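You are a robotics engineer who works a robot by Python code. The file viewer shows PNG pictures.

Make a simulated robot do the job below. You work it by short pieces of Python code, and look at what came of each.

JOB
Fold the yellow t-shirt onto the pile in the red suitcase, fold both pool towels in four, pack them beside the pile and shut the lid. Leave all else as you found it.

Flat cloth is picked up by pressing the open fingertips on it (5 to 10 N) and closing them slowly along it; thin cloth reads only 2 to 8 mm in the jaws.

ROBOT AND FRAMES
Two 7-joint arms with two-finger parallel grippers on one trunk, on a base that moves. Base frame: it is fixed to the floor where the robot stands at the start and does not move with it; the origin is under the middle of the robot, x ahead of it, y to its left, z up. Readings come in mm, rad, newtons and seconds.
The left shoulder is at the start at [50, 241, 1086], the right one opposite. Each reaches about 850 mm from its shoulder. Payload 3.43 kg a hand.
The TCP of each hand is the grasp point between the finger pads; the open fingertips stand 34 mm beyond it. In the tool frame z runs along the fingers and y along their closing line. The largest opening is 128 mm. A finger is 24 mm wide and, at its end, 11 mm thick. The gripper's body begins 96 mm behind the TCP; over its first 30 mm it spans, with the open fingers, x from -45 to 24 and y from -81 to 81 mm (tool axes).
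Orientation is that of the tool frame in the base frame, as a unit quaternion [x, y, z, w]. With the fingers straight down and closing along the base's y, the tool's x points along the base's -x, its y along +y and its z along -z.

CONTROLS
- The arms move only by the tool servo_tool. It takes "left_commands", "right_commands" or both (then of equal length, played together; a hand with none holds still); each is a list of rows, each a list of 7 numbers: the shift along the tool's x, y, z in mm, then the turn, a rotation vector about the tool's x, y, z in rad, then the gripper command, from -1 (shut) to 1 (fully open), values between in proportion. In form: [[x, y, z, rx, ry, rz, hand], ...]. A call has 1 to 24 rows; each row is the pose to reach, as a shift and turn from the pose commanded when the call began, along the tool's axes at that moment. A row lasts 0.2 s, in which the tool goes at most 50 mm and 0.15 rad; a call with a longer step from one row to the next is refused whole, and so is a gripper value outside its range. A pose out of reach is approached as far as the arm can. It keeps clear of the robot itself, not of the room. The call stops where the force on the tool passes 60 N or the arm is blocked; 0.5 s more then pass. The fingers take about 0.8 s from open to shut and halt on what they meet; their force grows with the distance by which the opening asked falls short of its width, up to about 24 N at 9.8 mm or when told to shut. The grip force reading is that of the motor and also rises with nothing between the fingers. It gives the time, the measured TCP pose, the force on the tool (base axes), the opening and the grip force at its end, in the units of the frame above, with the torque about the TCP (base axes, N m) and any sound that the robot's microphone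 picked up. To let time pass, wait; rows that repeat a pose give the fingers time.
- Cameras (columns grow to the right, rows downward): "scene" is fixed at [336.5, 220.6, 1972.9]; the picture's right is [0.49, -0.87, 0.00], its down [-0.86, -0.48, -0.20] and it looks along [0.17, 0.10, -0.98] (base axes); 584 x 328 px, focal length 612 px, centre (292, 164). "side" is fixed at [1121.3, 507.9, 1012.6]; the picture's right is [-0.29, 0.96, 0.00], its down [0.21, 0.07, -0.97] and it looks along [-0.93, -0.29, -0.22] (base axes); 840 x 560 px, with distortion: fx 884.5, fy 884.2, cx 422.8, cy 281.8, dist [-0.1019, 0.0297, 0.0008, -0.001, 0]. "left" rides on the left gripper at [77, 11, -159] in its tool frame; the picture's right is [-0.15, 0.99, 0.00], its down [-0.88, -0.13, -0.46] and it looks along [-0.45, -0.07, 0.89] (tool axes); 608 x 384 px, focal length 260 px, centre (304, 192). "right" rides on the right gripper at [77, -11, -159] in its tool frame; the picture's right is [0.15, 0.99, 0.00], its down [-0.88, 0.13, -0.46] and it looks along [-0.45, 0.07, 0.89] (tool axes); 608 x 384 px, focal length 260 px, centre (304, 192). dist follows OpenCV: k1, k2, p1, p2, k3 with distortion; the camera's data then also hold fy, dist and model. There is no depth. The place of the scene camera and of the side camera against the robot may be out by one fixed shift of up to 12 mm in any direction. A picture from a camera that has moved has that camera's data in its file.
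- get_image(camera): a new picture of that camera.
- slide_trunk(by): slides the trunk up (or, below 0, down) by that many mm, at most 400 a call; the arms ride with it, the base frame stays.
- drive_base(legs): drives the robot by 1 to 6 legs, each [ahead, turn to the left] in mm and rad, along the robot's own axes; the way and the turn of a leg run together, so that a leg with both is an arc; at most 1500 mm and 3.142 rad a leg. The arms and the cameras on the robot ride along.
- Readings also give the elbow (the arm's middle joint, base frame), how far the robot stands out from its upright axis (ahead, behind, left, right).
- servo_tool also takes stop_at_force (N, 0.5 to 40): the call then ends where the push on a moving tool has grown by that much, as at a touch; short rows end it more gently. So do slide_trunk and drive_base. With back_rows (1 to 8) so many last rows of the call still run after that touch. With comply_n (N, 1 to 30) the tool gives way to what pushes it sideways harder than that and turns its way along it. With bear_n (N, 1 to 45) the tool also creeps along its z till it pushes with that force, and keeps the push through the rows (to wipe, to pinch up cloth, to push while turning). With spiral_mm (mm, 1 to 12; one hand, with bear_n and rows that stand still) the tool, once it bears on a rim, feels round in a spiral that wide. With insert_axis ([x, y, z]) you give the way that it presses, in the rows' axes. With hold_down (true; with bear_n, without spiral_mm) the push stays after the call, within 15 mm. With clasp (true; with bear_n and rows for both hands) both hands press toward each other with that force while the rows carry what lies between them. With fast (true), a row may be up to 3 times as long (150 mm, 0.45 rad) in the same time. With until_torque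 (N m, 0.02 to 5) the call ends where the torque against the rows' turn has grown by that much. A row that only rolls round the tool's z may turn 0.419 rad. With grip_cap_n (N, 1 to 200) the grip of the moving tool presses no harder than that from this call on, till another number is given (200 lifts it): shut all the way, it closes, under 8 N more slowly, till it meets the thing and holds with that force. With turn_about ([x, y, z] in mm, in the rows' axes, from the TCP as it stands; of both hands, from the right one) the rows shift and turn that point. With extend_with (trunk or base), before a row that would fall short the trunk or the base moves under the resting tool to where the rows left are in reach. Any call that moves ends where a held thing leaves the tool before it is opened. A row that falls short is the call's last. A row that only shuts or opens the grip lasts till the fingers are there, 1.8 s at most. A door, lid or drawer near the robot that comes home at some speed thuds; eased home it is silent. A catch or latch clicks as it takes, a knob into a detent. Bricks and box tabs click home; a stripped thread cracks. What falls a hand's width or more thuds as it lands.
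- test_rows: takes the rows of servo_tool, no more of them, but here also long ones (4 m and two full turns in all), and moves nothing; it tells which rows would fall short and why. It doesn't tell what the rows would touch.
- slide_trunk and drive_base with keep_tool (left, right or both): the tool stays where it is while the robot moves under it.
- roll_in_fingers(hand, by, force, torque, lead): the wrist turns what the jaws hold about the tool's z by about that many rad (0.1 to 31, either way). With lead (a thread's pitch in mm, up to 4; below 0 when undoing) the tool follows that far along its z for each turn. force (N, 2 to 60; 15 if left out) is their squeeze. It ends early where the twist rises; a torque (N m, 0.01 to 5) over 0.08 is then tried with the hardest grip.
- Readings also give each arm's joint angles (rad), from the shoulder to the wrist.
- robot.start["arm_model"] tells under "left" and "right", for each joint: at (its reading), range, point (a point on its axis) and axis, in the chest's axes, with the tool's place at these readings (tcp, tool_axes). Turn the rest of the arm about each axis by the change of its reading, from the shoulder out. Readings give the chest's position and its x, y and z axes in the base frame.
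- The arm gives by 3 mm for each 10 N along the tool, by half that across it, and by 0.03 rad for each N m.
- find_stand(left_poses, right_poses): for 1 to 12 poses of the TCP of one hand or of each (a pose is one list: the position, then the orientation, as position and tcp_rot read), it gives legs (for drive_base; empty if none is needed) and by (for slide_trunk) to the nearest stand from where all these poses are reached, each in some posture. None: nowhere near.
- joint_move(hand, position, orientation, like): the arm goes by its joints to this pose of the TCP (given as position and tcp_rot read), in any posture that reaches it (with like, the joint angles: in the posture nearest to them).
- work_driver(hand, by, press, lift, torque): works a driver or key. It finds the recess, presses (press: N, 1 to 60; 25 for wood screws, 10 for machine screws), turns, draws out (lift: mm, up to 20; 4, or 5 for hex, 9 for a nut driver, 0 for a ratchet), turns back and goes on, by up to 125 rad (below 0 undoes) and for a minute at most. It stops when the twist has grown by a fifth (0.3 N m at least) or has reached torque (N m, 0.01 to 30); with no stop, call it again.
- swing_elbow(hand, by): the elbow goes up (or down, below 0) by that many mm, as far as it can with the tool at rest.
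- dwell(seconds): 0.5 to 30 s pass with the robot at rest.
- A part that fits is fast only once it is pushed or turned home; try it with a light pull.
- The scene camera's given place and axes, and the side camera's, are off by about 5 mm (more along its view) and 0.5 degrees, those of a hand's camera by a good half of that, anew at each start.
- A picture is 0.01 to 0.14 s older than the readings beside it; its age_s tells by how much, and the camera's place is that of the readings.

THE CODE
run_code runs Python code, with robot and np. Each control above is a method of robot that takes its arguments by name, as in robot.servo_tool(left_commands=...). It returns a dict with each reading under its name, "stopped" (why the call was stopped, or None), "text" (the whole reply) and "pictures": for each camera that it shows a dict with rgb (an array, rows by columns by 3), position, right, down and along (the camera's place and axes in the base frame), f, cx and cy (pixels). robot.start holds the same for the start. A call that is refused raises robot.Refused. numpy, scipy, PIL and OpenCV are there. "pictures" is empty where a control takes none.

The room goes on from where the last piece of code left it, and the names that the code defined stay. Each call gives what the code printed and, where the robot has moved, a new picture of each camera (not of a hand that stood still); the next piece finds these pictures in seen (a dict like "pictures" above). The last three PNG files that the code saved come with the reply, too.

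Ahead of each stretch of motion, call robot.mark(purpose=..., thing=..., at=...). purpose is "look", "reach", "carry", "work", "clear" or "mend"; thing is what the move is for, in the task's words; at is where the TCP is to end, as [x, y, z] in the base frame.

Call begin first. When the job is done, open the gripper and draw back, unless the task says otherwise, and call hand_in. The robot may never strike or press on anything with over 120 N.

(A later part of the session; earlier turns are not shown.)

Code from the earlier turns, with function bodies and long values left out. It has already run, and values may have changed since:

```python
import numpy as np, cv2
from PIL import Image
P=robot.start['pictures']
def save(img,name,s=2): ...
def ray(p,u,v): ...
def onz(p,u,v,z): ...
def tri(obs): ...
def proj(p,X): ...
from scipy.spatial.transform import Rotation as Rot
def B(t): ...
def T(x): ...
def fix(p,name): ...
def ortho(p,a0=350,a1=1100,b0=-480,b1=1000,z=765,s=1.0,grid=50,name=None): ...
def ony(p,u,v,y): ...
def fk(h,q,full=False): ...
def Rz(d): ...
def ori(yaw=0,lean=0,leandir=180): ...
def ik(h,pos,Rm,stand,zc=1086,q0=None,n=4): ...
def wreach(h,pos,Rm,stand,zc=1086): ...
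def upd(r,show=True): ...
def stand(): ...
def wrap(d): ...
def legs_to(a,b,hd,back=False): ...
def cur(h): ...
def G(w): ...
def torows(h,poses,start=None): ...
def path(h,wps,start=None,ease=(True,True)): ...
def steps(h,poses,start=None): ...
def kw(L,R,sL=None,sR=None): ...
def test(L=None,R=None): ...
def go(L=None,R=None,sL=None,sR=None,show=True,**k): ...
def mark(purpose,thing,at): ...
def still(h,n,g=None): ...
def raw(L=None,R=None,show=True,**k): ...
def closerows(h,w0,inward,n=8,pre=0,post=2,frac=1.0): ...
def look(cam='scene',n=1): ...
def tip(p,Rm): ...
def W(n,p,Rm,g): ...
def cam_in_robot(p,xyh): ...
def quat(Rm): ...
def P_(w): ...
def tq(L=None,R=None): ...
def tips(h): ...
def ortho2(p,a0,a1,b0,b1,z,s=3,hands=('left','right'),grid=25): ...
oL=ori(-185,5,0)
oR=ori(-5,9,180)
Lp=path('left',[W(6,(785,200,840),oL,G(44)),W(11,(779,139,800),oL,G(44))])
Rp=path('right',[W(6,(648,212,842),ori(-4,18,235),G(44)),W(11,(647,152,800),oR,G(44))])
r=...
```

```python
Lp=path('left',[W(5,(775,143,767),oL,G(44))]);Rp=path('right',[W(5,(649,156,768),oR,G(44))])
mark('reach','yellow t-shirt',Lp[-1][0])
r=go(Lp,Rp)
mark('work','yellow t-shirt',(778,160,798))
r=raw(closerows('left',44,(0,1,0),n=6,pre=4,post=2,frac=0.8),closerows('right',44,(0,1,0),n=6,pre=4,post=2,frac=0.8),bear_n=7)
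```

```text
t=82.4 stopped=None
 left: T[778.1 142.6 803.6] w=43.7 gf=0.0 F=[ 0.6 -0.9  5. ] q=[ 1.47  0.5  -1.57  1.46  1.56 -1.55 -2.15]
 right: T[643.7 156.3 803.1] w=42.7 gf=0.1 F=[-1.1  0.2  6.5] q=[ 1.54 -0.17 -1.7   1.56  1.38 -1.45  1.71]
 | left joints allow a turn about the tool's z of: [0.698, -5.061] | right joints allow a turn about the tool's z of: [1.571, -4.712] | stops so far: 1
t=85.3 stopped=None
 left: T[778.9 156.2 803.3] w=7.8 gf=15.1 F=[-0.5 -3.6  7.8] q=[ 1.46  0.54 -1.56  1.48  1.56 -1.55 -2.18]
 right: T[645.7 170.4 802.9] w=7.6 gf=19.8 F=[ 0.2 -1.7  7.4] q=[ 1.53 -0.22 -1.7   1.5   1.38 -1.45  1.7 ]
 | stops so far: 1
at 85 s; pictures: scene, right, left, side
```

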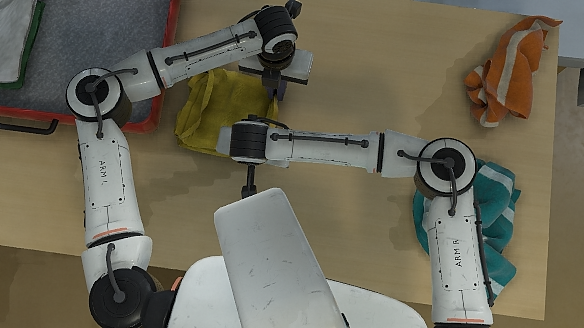

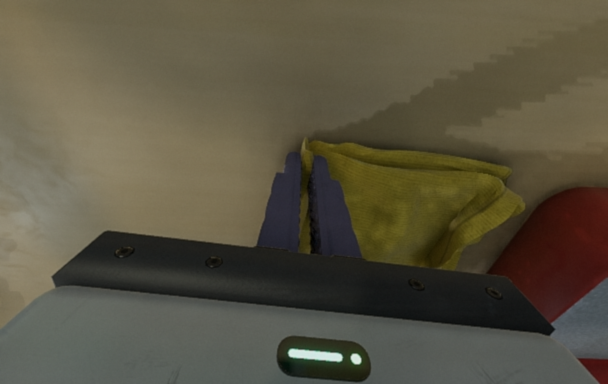

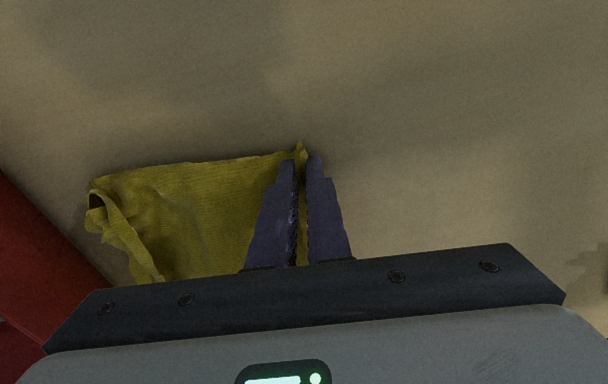

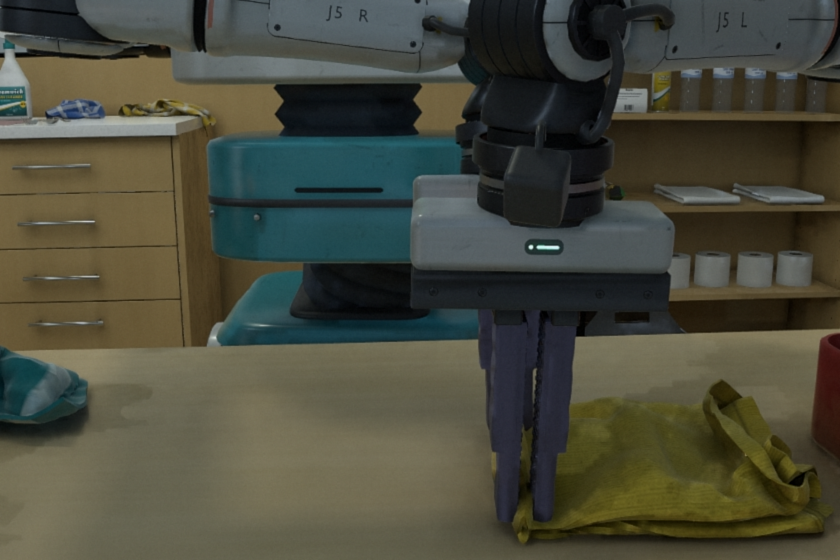

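```python
def rotd(lean,ld):
    d=np.array([np.cos(np.radians(ld)),np.sin(np.radians(ld)),0]);return Rot.from_rotvec(np.cross([0,0,1],d)*np.radians(lean)).as_matrix()
def pair(n,c,phi,half,lean=0,ld=180,sp=(8,8),g=-1):
    """fingertip centre c; phi = direction from right to left hand; hands back to back, splayed by sp; common lean"""
    u=np.array([np.cos(np.radians(phi)),np.sin(np.radians(phi)),0]);c=np.array(c,float)
    C=rotd(lean,ld)
    return W(n,c+half*u,C@ori(phi-180,sp[0],phi),g),W(n,c-half*u,C@ori(phi,sp[1],phi+180),g)
def tipof(h):
    p,Rm=cur(h);return p+34*Rm[:,2]
def two(ws,**k): return path('left',[w[0] for w in ws],**k),path('right',[w[1] for w in ws],**k)
tl,tr=tipof('left'),tipof('right');c=(tl+tr)/2;print(tl,tr,c,np.linalg.norm(tl-tr)/2)
w1=[pair(4,(713,172,810),-6,63,0,sp=(5,9)),pair(9,(720,190,910),-6,63,4,215,sp=(6,9)),pair(14,(735,185,1000),-4,63,12,215,sp=(7,8))]
w2=[pair(8,(770,130,1055),35,63,26,190),pair(18,(790,30,1085),83,63,45,173)]
print(tq([P_(w[0]) for w in w1+w2],[P_(w[1]) for w in w1+w2]))
Lp,Rp=two(w1);print(steps('left',Lp),steps('right',Rp))
```

```text
[775.91608974 155.97241778 769.43324735] [651.10499806 170.41861621 769.33853321] [713.5105439  163.19551699 769.38589028] 62.822190002519775
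every row is in reach
(np.float64(33.6), 0.033) (np.float64(33.4), 0.033)
at 85 s; pictures: scene, side
```

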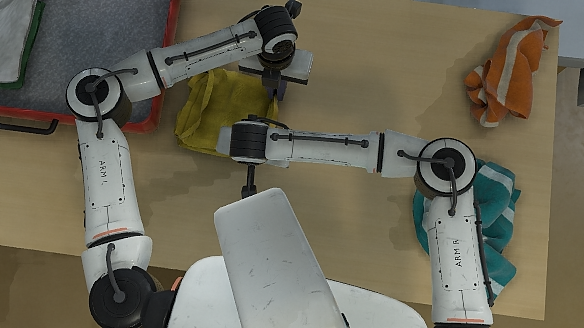

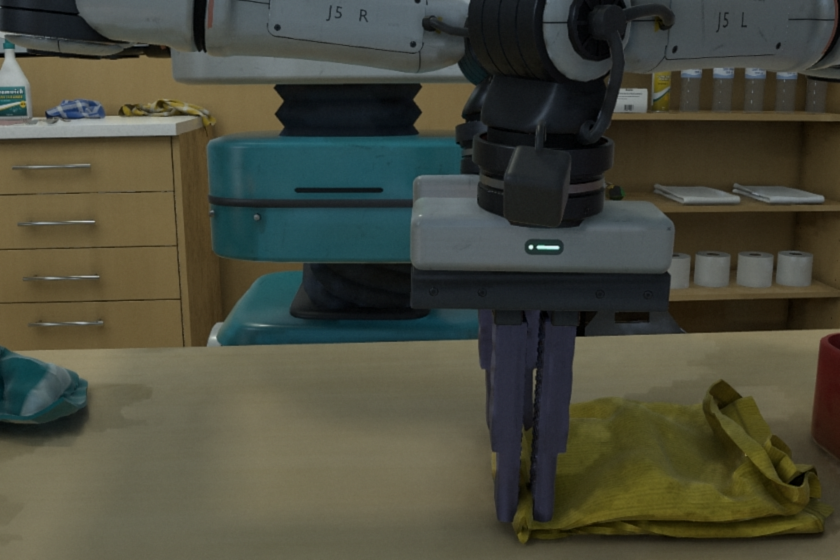

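```python
mark('carry','yellow t-shirt',Lp[-1][0])
r=go(Lp,Rp)
```

```text
t=88.6 stopped=None
 left: T[ 795.3  177.2 1029.9] w=7.3 gf=13.7 F=[-0.1 -1.7 -2.8] q=[ 2.    0.46 -1.65  1.38  1.81 -1.84 -2.18]
 right: T[ 662.   187.2 1029.7] w=7.5 gf=19.8 F=[ 0.6  1.9 -1.3] q=[ 1.89 -0.2  -1.32  1.44  1.56 -1.68  1.63]
 | left joints allow a turn about the tool's z of: [0.698, -5.411] | right joints allow a turn about the tool's z of: [1.396, -4.538] | stops so far: 1
at 89 s; pictures: scene, right, left, side
```

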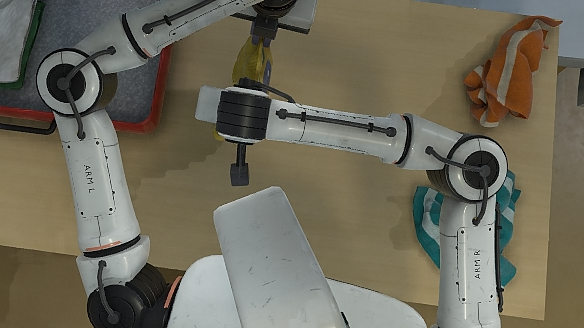

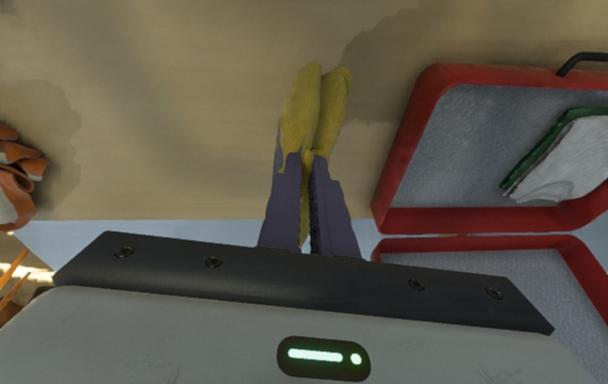

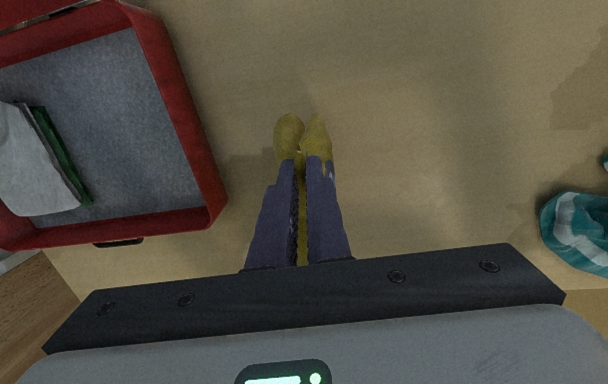

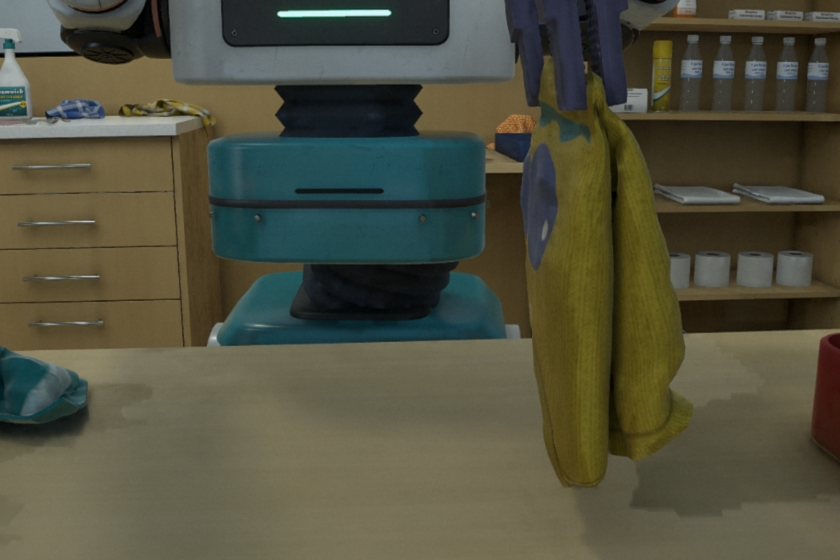

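```python
P2=dict(seen)
save(P2['right']['rgb'][30:384,350:608],'r.png',4)
save(P2['left']['rgb'][0:280,0:260],'l.png',5)
Image.fromarray(np.hstack([ortho(P2[h],620,1050,350,920,790,1.5,25) for h in('left','right')])).save('o1.png')
```

```text
at 89 s; pictures: r.png, l.png, o1.png
```

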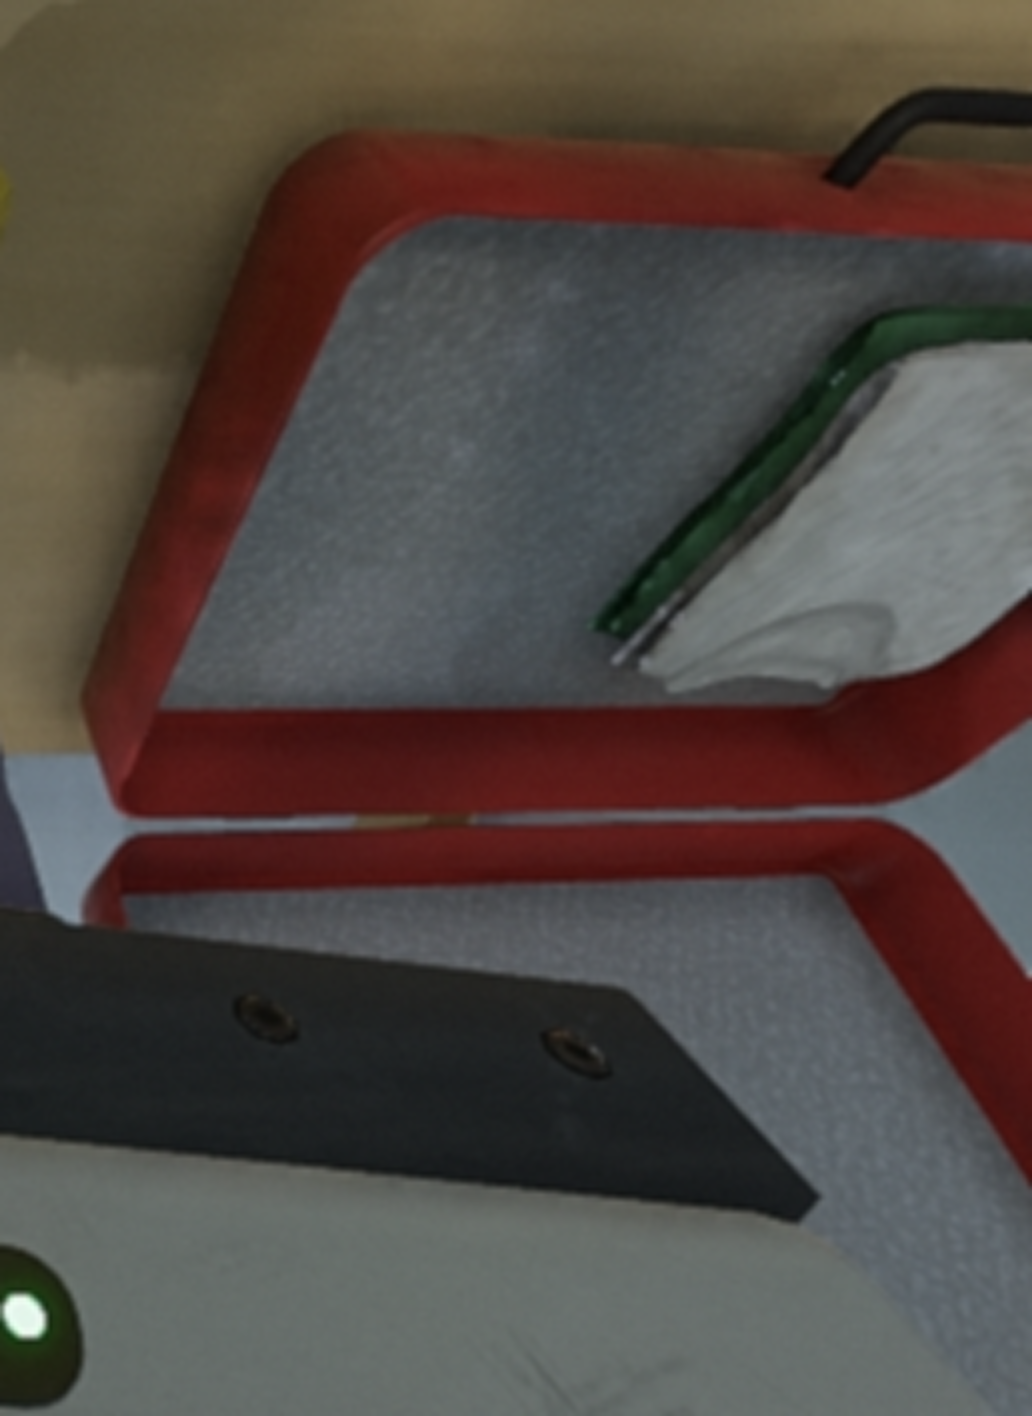

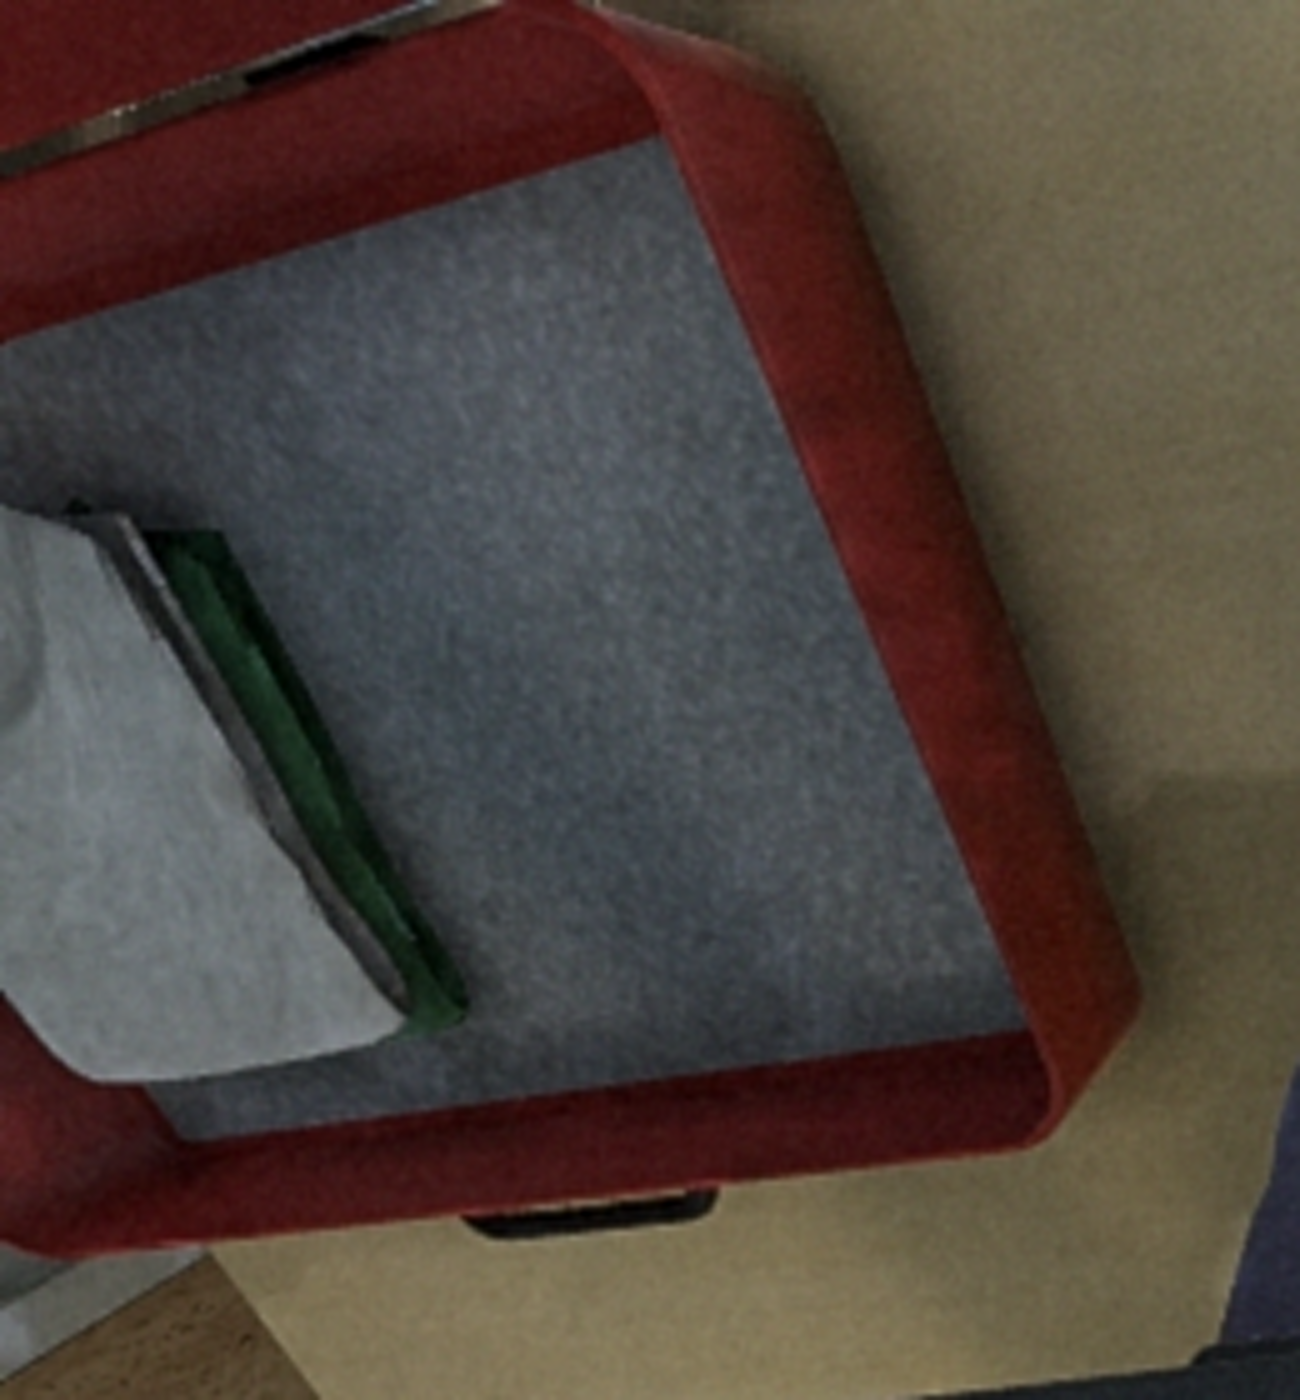

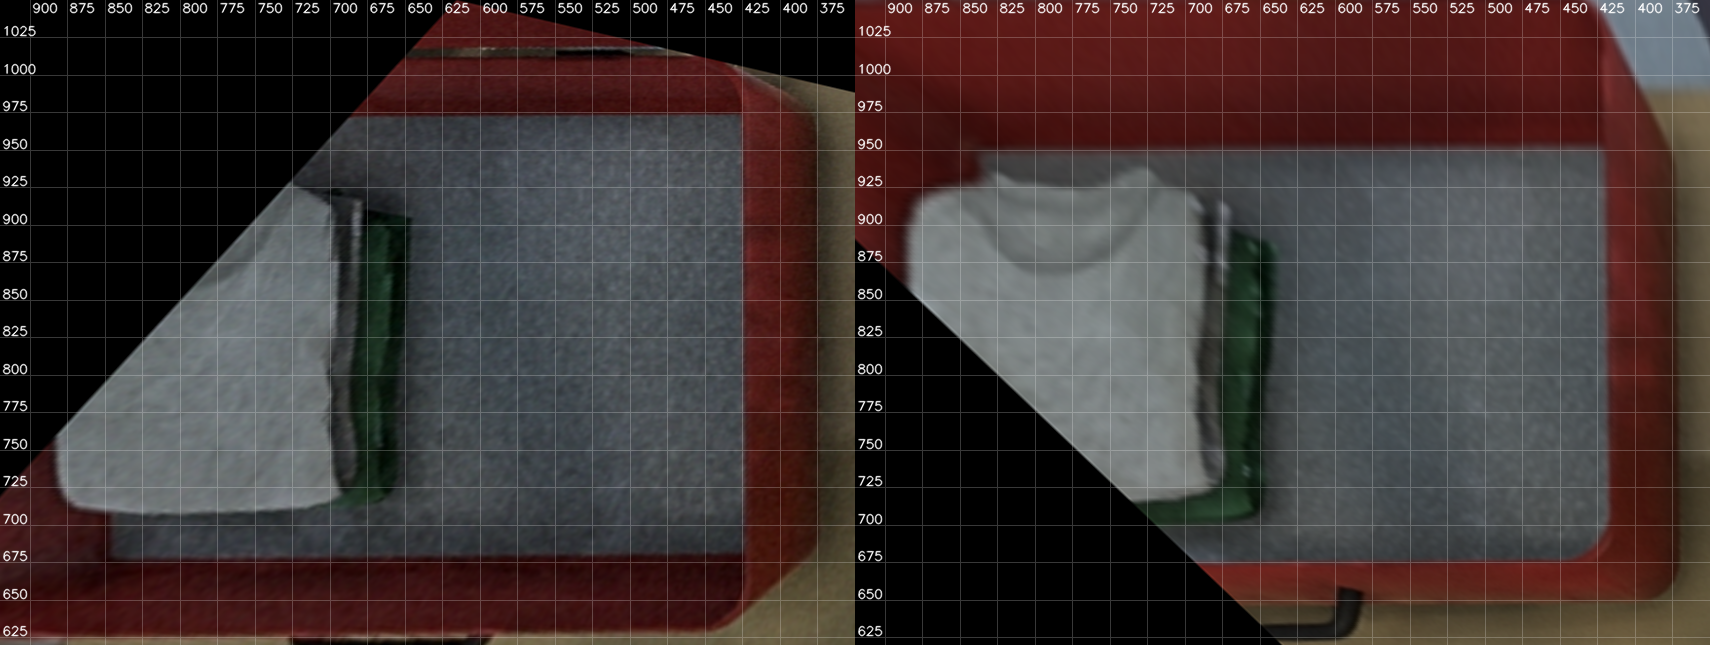

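```python
w2=[pair(9,(770,125,1055),38,63,27,190),pair(19,(790,25,1085),83,63,45,173)]
Lp,Rp=two(w2);r=test(Lp,Rp)
if 'every row is in reach' in r['text']:
    mark('carry','yellow t-shirt',Lp[-1][0])
    r=go(Lp,Rp)
```

```text
left 19 max step (np.float64(10.9), 0.138)
right 19 max step (np.float64(20.8), 0.138)
every row is in reach
t=93.4 stopped=None
 left: T[ 774.3   94.5 1109. ] w=6.9 gf=12.6 F=[1.2 1.5 1.3] q=[ 2.16  0.64 -1.57  2.    1.41 -1.39 -0.21]
 right: T[ 757.   -40.  1107.9] w=7.0 gf=18.1 F=[ 0.8  3.1 -0.1] q=[ 1.98  0.5  -1.37  1.96  1.29 -1.56 -0.16]
 | left joints allow a turn about the tool's z of: [2.793, -3.316] | right joints allow a turn about the tool's z of: [3.316, -2.793] | stops so far: 1
at 94 s; pictures: scene, right, left, side
```

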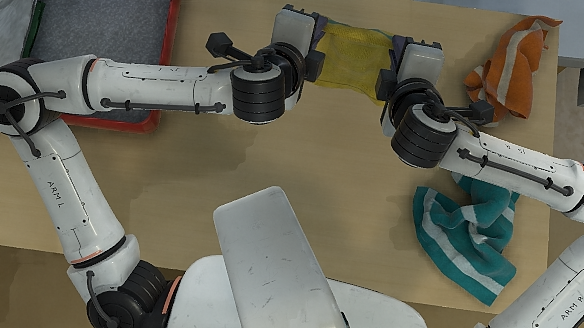

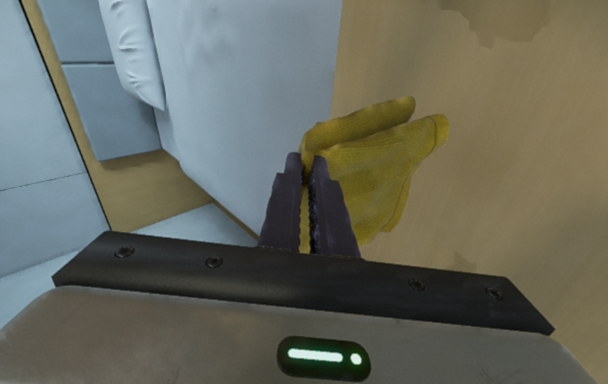

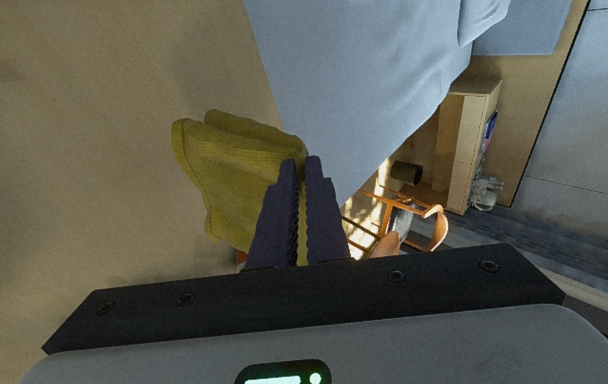

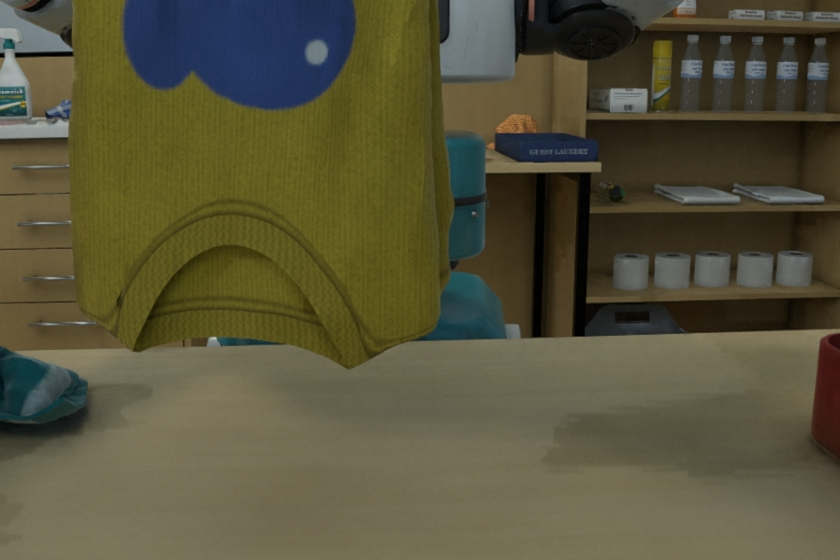

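```python
def ona(p,u,v,a):
    o,d=ray(p,u,v);o=T(o);d=T(d);return (o+d*(a-o[0])/d[0]).round(0)
for u,v in[(135,350),(352,368),(78,305),(440,325)]: print(ona(seen['side'],u,v,800))
def arc(s,L,t):
    a,b,h=s;hr=np.radians(h)
    ch=L if abs(t)<1e-6 else 2*L/t*np.sin(t/2)
    return np.array([a+ch*np.cos(hr+t/2),b+ch*np.sin(hr+t/2),h+np.degrees(t)])
def legs_from(s,a,b,hd,back=False):
    d=np.array([a,b])-s[:2];L=np.linalg.norm(d);dr=np.degrees(np.arctan2(d[1],d[0]))
    if back: dr=wrap(dr+180);L=-L
    return [[0,float(np.radians(wrap(dr-s[2])))],[float(L),0],[0,float(np.radians(wrap(hd-dr)))]]
s1=arc(stand(),-110,0.4);lg=[[-110,0.4]]+legs_from(s1,172,615,0);print(s1,lg)
mark('carry','yellow t-shirt',(670,680,1109))
r=upd(robot.drive_base(legs=lg));print(stand())
```

```text
[800. -51. 881.]
[800.  57. 870.]
[800. -78. 905.]
[800. 102. 891.]
[161.68097755  58.37316522  16.27251026] [[-110, 0.4], [0, 1.2682510759405237], [556.7224761266575, 0], [0, -1.5522599575097484]]
t=105.2 stopped=None
 left: T[ 692.6  680.4 1108.2] w=6.6 gf=11.9 F=[ 0.  -1.1 -0.7] q=[ 2.15  0.64 -1.57  2.01  1.4  -1.39 -0.21]
 right: T[ 686.   545.4 1107. ] w=6.7 gf=17.8 F=[1.  2.6 1.2] q=[ 1.98  0.5  -1.37  1.96  1.28 -1.57 -0.15]
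[190.0171046  609.23248433  -1.89025185]
at 105 s; pictures: scene, right, left, side
```

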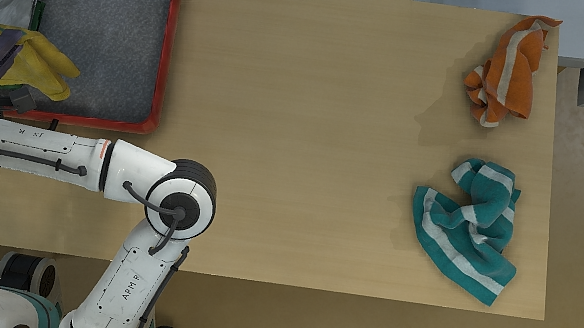

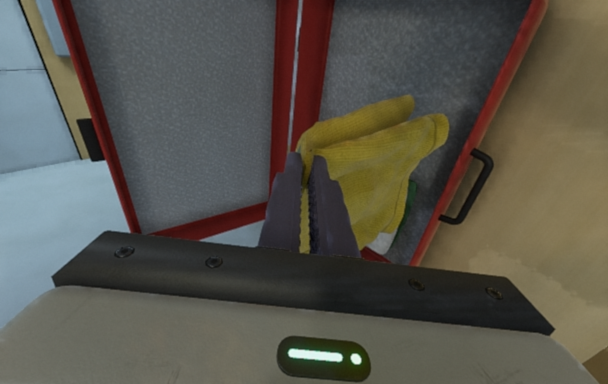

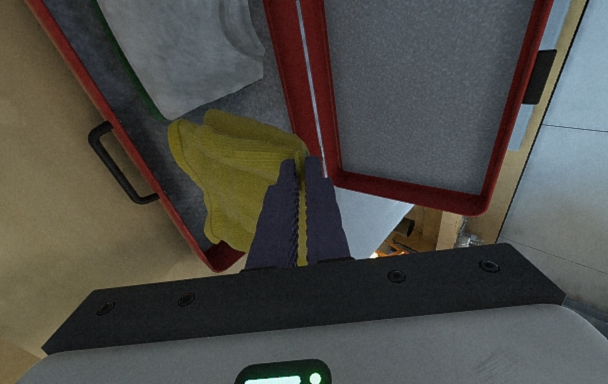

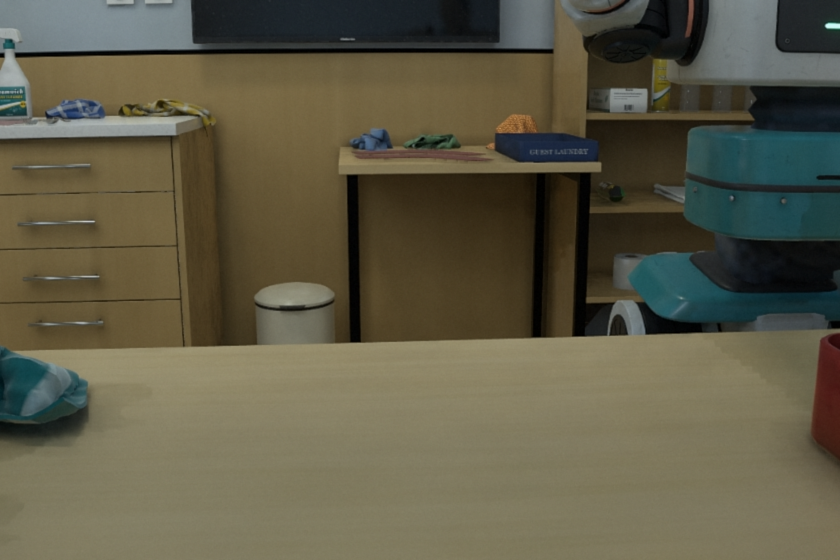

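```python
P3=dict(seen)
save(P3['left']['rgb'][0:280,60:608],'l.png',3)
save(P3['right']['rgb'][0:280,20:568],'r.png',3)
Image.fromarray(np.hstack([ortho(P3['left'],640,1000,620,920,z,2.5,25) for z in(800,812)])).save('o1.png')
```

```text
at 105 s; pictures: l.png, r.png, o1.png
```

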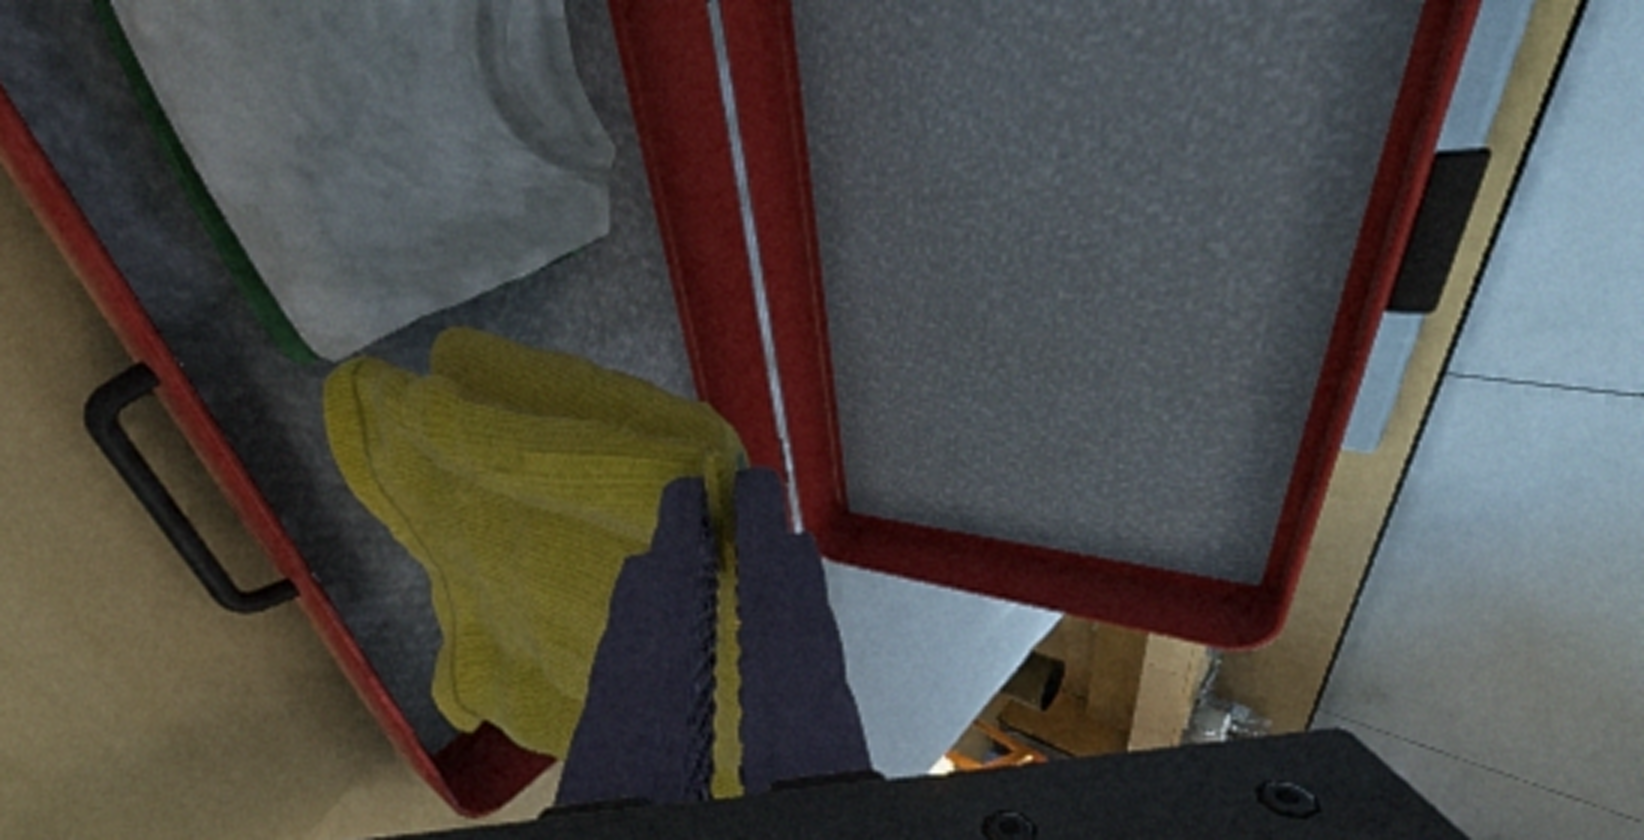

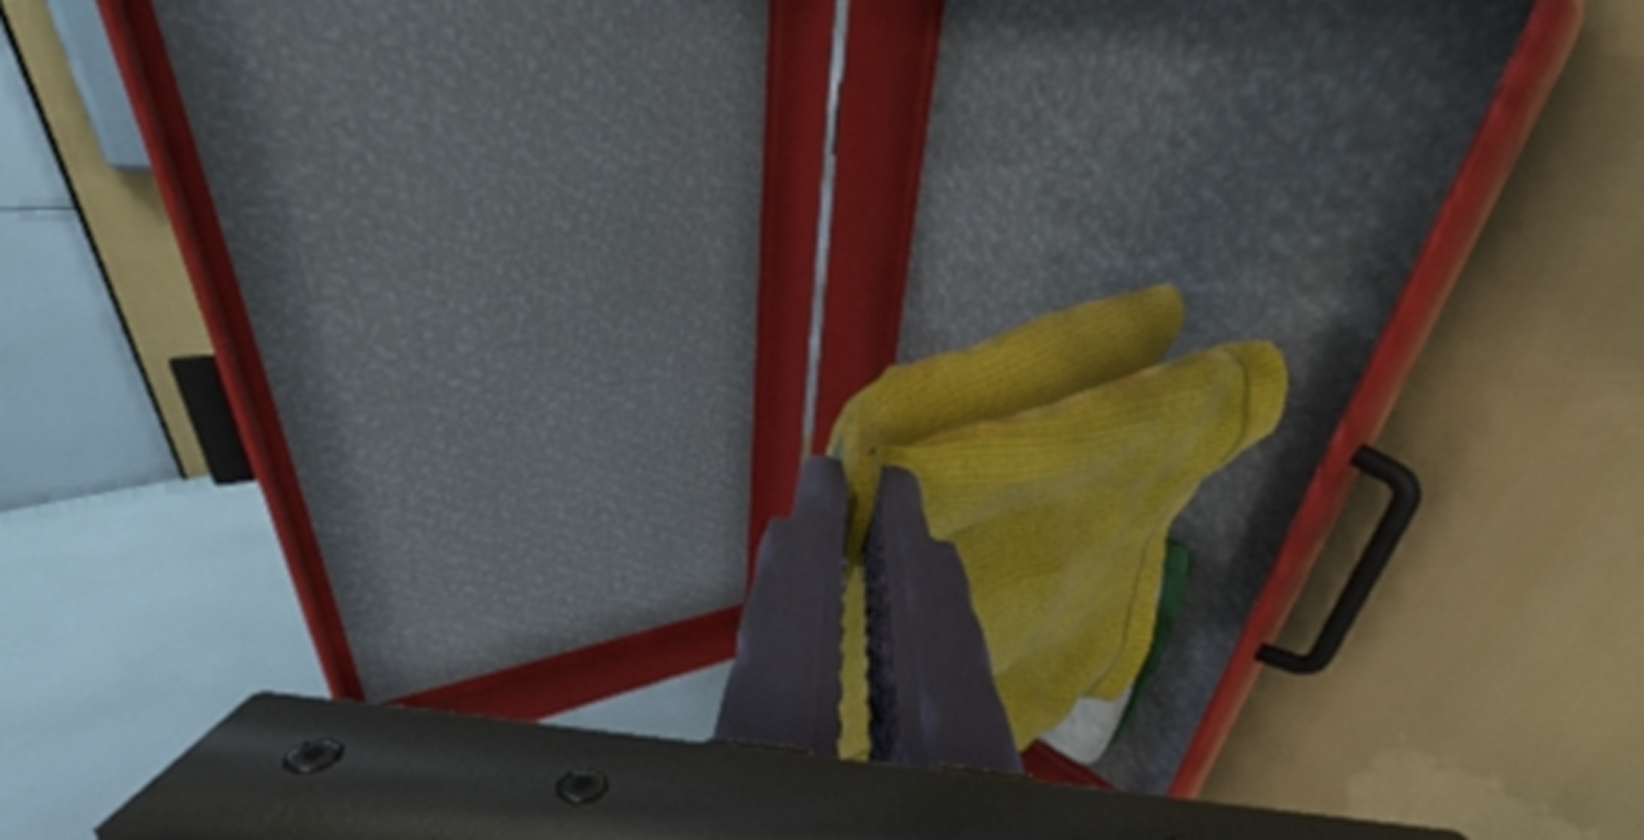

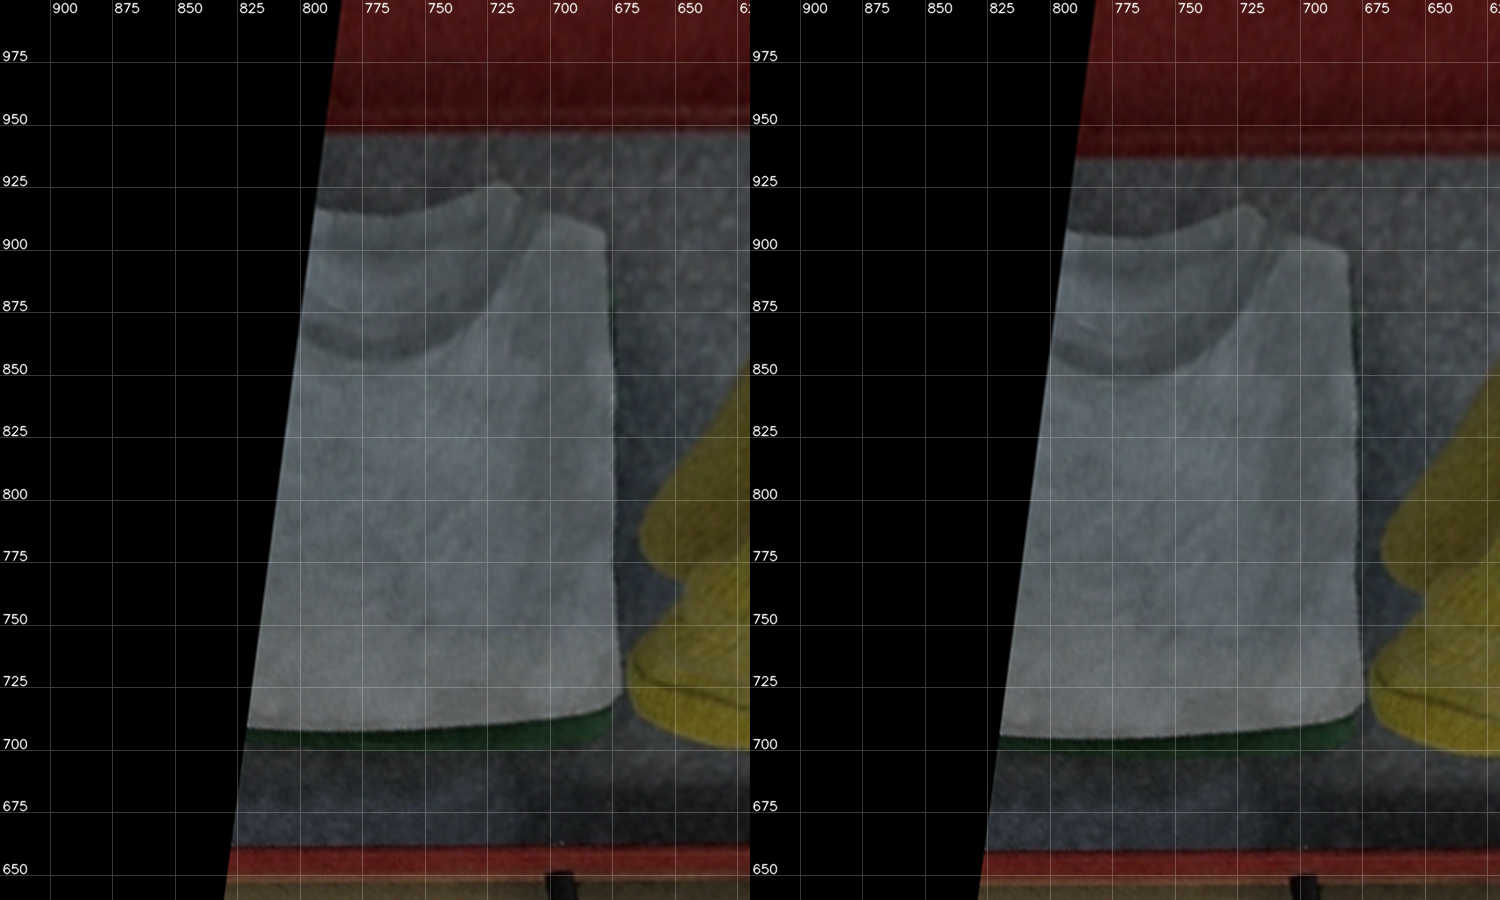

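```python
def triT(obs):
    X,e=tri(obs);return T(X).round(0),e
l3=lambda u,v:(P3['left'],60+u/3,v/3);r3=lambda u,v:(P3['right'],20+u/3,v/3)
l2=lambda u,v:(P2['left'],u/5,v/5);r2=lambda u,v:(P2['right'],350+u/4,30+v/4)
print('tab top left',triT([l3(1491,148),r3(213,485)]),'tab top right',triT([l3(1438,312),r3(169,357)]))
print('tab base left',triT([l3(1436,152),r3(255,481)]),'tab base right',triT([l3(1386,312),r3(214,356)]))
print('handle L',triT([l3(152,375),r3(1260,655)]),'handle R',triT([l3(293,588),r3(1358,457)]))
print('collar tip',triT([l3(614,152),r2(668,691)]),'shoulder',triT([l3(608,232),r2(640,668),l2(95,537)]))
print('near right corner',triT([l3(333,360),r2(897,368),l2(405,1022)]))
print('hinge', [T(p) for p in []])
def az(p,u,v):
    o,d=ray(p,u,v);o=T(o);d=T(d);return o,d
def line2(obs):
    A=[];b=[]
    for p,u,v in obs:
        o,d=az(p,u,v);n=np.array([-d[2],d[0]]);n/=np.linalg.norm(n);A.append(n);b.append(n@o[[0,2]])
    return np.linalg.lstsq(np.array(A),np.array(b),rcond=None)[0].round(0)
print('gap line',line2([l3(750,250),l2(150,110),r2(600,815)]))
print('floor far edge',line2([l3(670,260),l2(300,243),r2(500,707)]))
print('lid lining low edge',line2([l3(820,260),r2(500,886),(P['left'],1519/2.5,783/2.5)]))
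print('lid lining corner TR', triT([l3(1258,585),(P3['left'],60+1258/3,585/3)]) if 0 else '')
for nm,o in[('lining low R',l3(848,512)),('lining top R',l3(1258,585)),('rim top R',l3(1275,635))]:
    oo,d=az(*o);print(nm,[(oo+d*(b-oo[1])/d[1]).round(0) for b in(400,410)])
print('hem corners',triT([l3(335,375),r3(1110,695)]),triT([l3(465,728),r3(1275,350)]))
print(T(P3['left']['position']),T(P3['right']['position']),tipof('left'),tipof('right'))
```

```text
tab top left (array([1072.,  675., 1188.]), [0.1, 0.1]) tab top right (array([1072.,  606., 1188.]), [1.7, 1.7])
tab base left (array([1067.,  675., 1171.]), [0.4, 0.4]) tab base right (array([1067.,  606., 1171.]), [0.9, 0.9])
handle L (array([650., 696., 804.]), [0.1, 0.1]) handle R (array([651., 578., 803.]), [0.6, 0.6])
collar tip (array([932., 718., 794.]), [0.7, 0.7]) shoulder (array([909., 680., 800.]), [1.9, 1.1, 2.9])
near right corner (array([724., 673., 801.]), [1.6, 3.4, 3.3])
hinge []
gap line [1000.  829.]
floor far edge [982. 762.]
lid lining low edge [1037.  855.]
lid lining corner TR 
lining low R [array([1053.,  400.,  843.]), array([1041.,  410.,  853.])]
lining top R [array([1109.,  400., 1145.]), array([1096.,  410., 1147.])]
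rim top R [array([1064.,  400., 1168.]), array([1052.,  410., 1169.])]
hem corners (array([688., 696., 907.]), [2.4, 2.4]) (array([671., 520., 909.]), [3.2, 3.2])
[ 601.74770396  782.31909141 1220.8       ] [ 584.86204476  451.18146969 1219.3       ] [ 716.25517895  674.79145247 1084.41941321] [ 710.08976347  548.96007952 1083.24641794]
at 105 s; pictures: none, as the robot has not moved
```

```python
wa=[pair(7,(830,715,1085),89,63,48,184),pair(13,(922,765,1055),90,63,50,190),pair(17,(925,766,1012),90,63,50,190)]
wb=[pair(4,(897,766,955),90,63,48,189),pair(8,(850,766,905),90,63,44,187),pair(12,(795,766,858),90,63,38,185),pair(16,(755,766,829),90,63,33,183),pair(19,(728,766,815),90,63,28,182)]
print(tq([P_(w[0]) for w in wa+wb],[P_(w[1]) for w in wa+wb]))
Lp,Rp=two(wa);print(steps('left',Lp),steps('right',Rp))
r=test(Lp,Rp)
if 'every row is in reach' in r['text']:
    mark('carry','yellow t-shirt',Lp[-1][0])
    r=go(Lp,Rp)
```

```text
every row is in reach
(np.float64(34.3), 0.023) (np.float64(35.1), 0.023)
left 17 max step (np.float64(34.3), 0.023)
right 17 max step (np.float64(35.1), 0.023)
every row is in reach
t=109.5 stopped=None
 left: T[ 899.1  828.6 1034.5] w=6.6 gf=11.5 F=[ 0.9 -1.8  0.3] q=[ 1.89  0.7  -1.74  1.45  1.16 -1.05 -0.7 ]
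 right: T[ 900.   693.9 1033.1] w=6.7 gf=17.5 F=[2.6 2.  1.1] q=[ 1.71 -0.07 -1.47  0.91  1.06 -1.   -0.55]
 | left joints allow a turn about the tool's z of: [2.269, -4.887] | right joints allow a turn about the tool's z of: [3.84, -2.443] | stops so far: 1
at 110 s; pictures: scene, right, left, side
```

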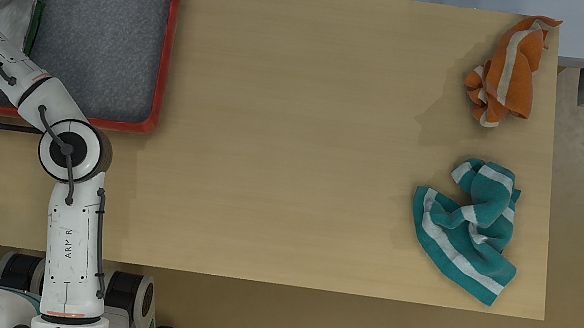

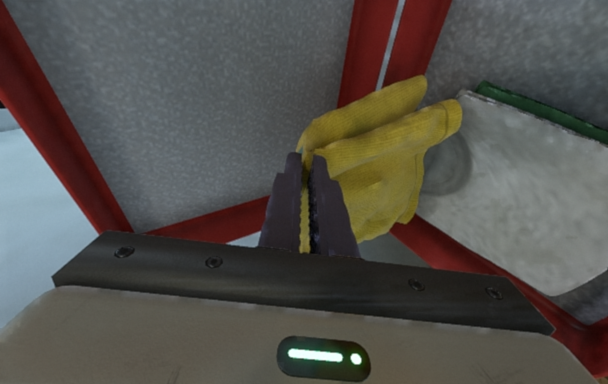

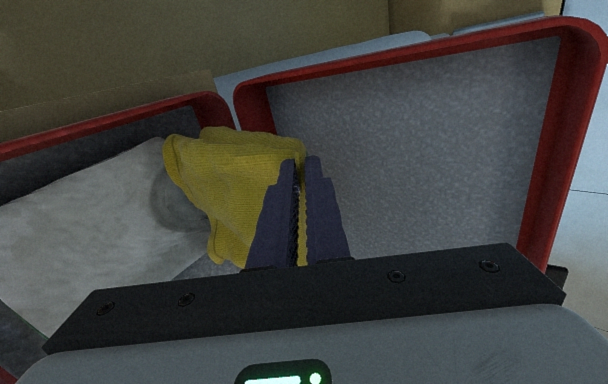

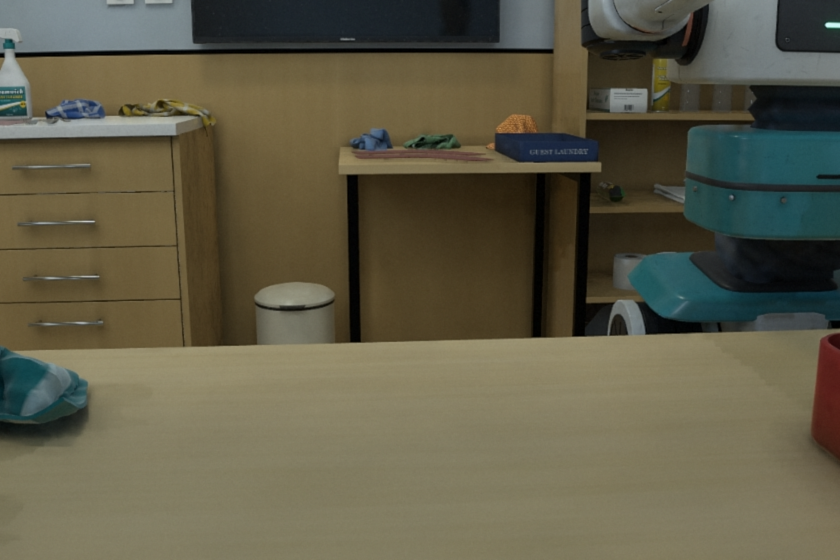

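```python
wb=[pair(3,(944,766,998),90,63,51,190),pair(6,(943,766,973),90,63,51,190),pair(9,(908,766,956),90,63,49,189),pair(13,(856,766,912),90,63,44,187),pair(17,(798,766,861),90,63,38,185),pair(21,(755,766,829),90,63,33,183),pair(24,(728,766,816),90,63,28,182)]
Lp,Rp=two(wb);r=test(Lp,Rp)
if 'every row is in reach' in r['text']:
    mark('carry','yellow t-shirt',Lp[-1][0])
    r=go(Lp,Rp)
```

```text
left 24 max step (np.float64(29.3), 0.041)
right 24 max step (np.float64(29.2), 0.041)
every row is in reach
t=115.2 stopped=None
 left: T[712.9 834.5 845.5] w=6.7 gf=11.5 F=[ 1.4 -3.7  1.1] q=[ 1.7   1.04 -1.84  2.03  1.17 -1.05 -0.46]
 right: T[712.3 697.8 845.8] w=6.6 gf=17.5 F=[3.8 1.4 1. ] q=[ 1.51  0.04 -1.62  1.51  1.04 -1.31 -0.09]
 | left joints allow a turn about the tool's z of: [2.618, -3.491] | right joints allow a turn about the tool's z of: [3.665, -2.967] | stops so far: 1
at 115 s; pictures: scene, right, left, side
```

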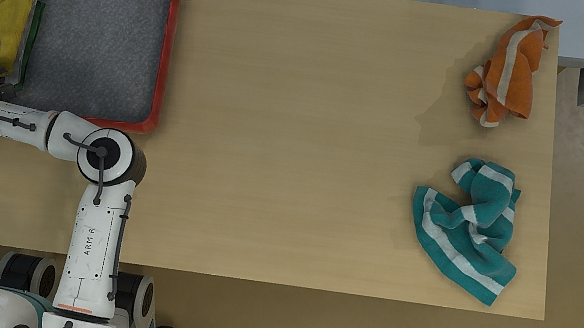

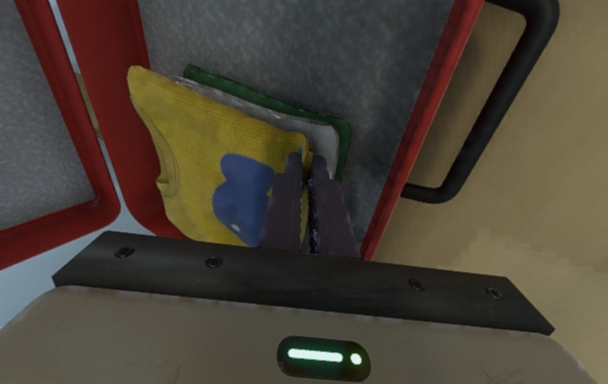

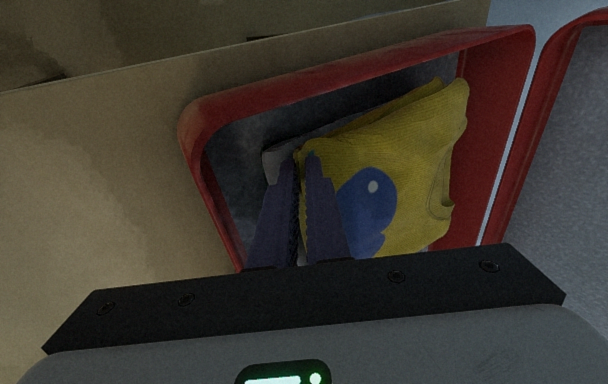

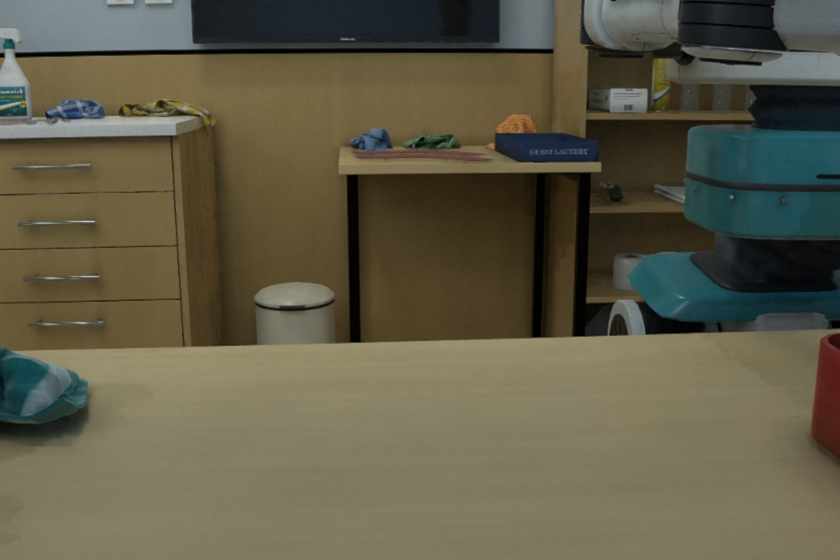

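```python
P4=dict(seen)
save(P4['left']['rgb'][20:280,170:540],'l.png',4)
save(P4['right']['rgb'][20:280,80:450],'r.png',4)
Image.fromarray(np.hstack([ortho2(P4[h],650,1000,640,900,815,2.5) for h in('left','right')])).save('o1.png')
```

```text
at 115 s; pictures: l.png, r.png, o1.png
```

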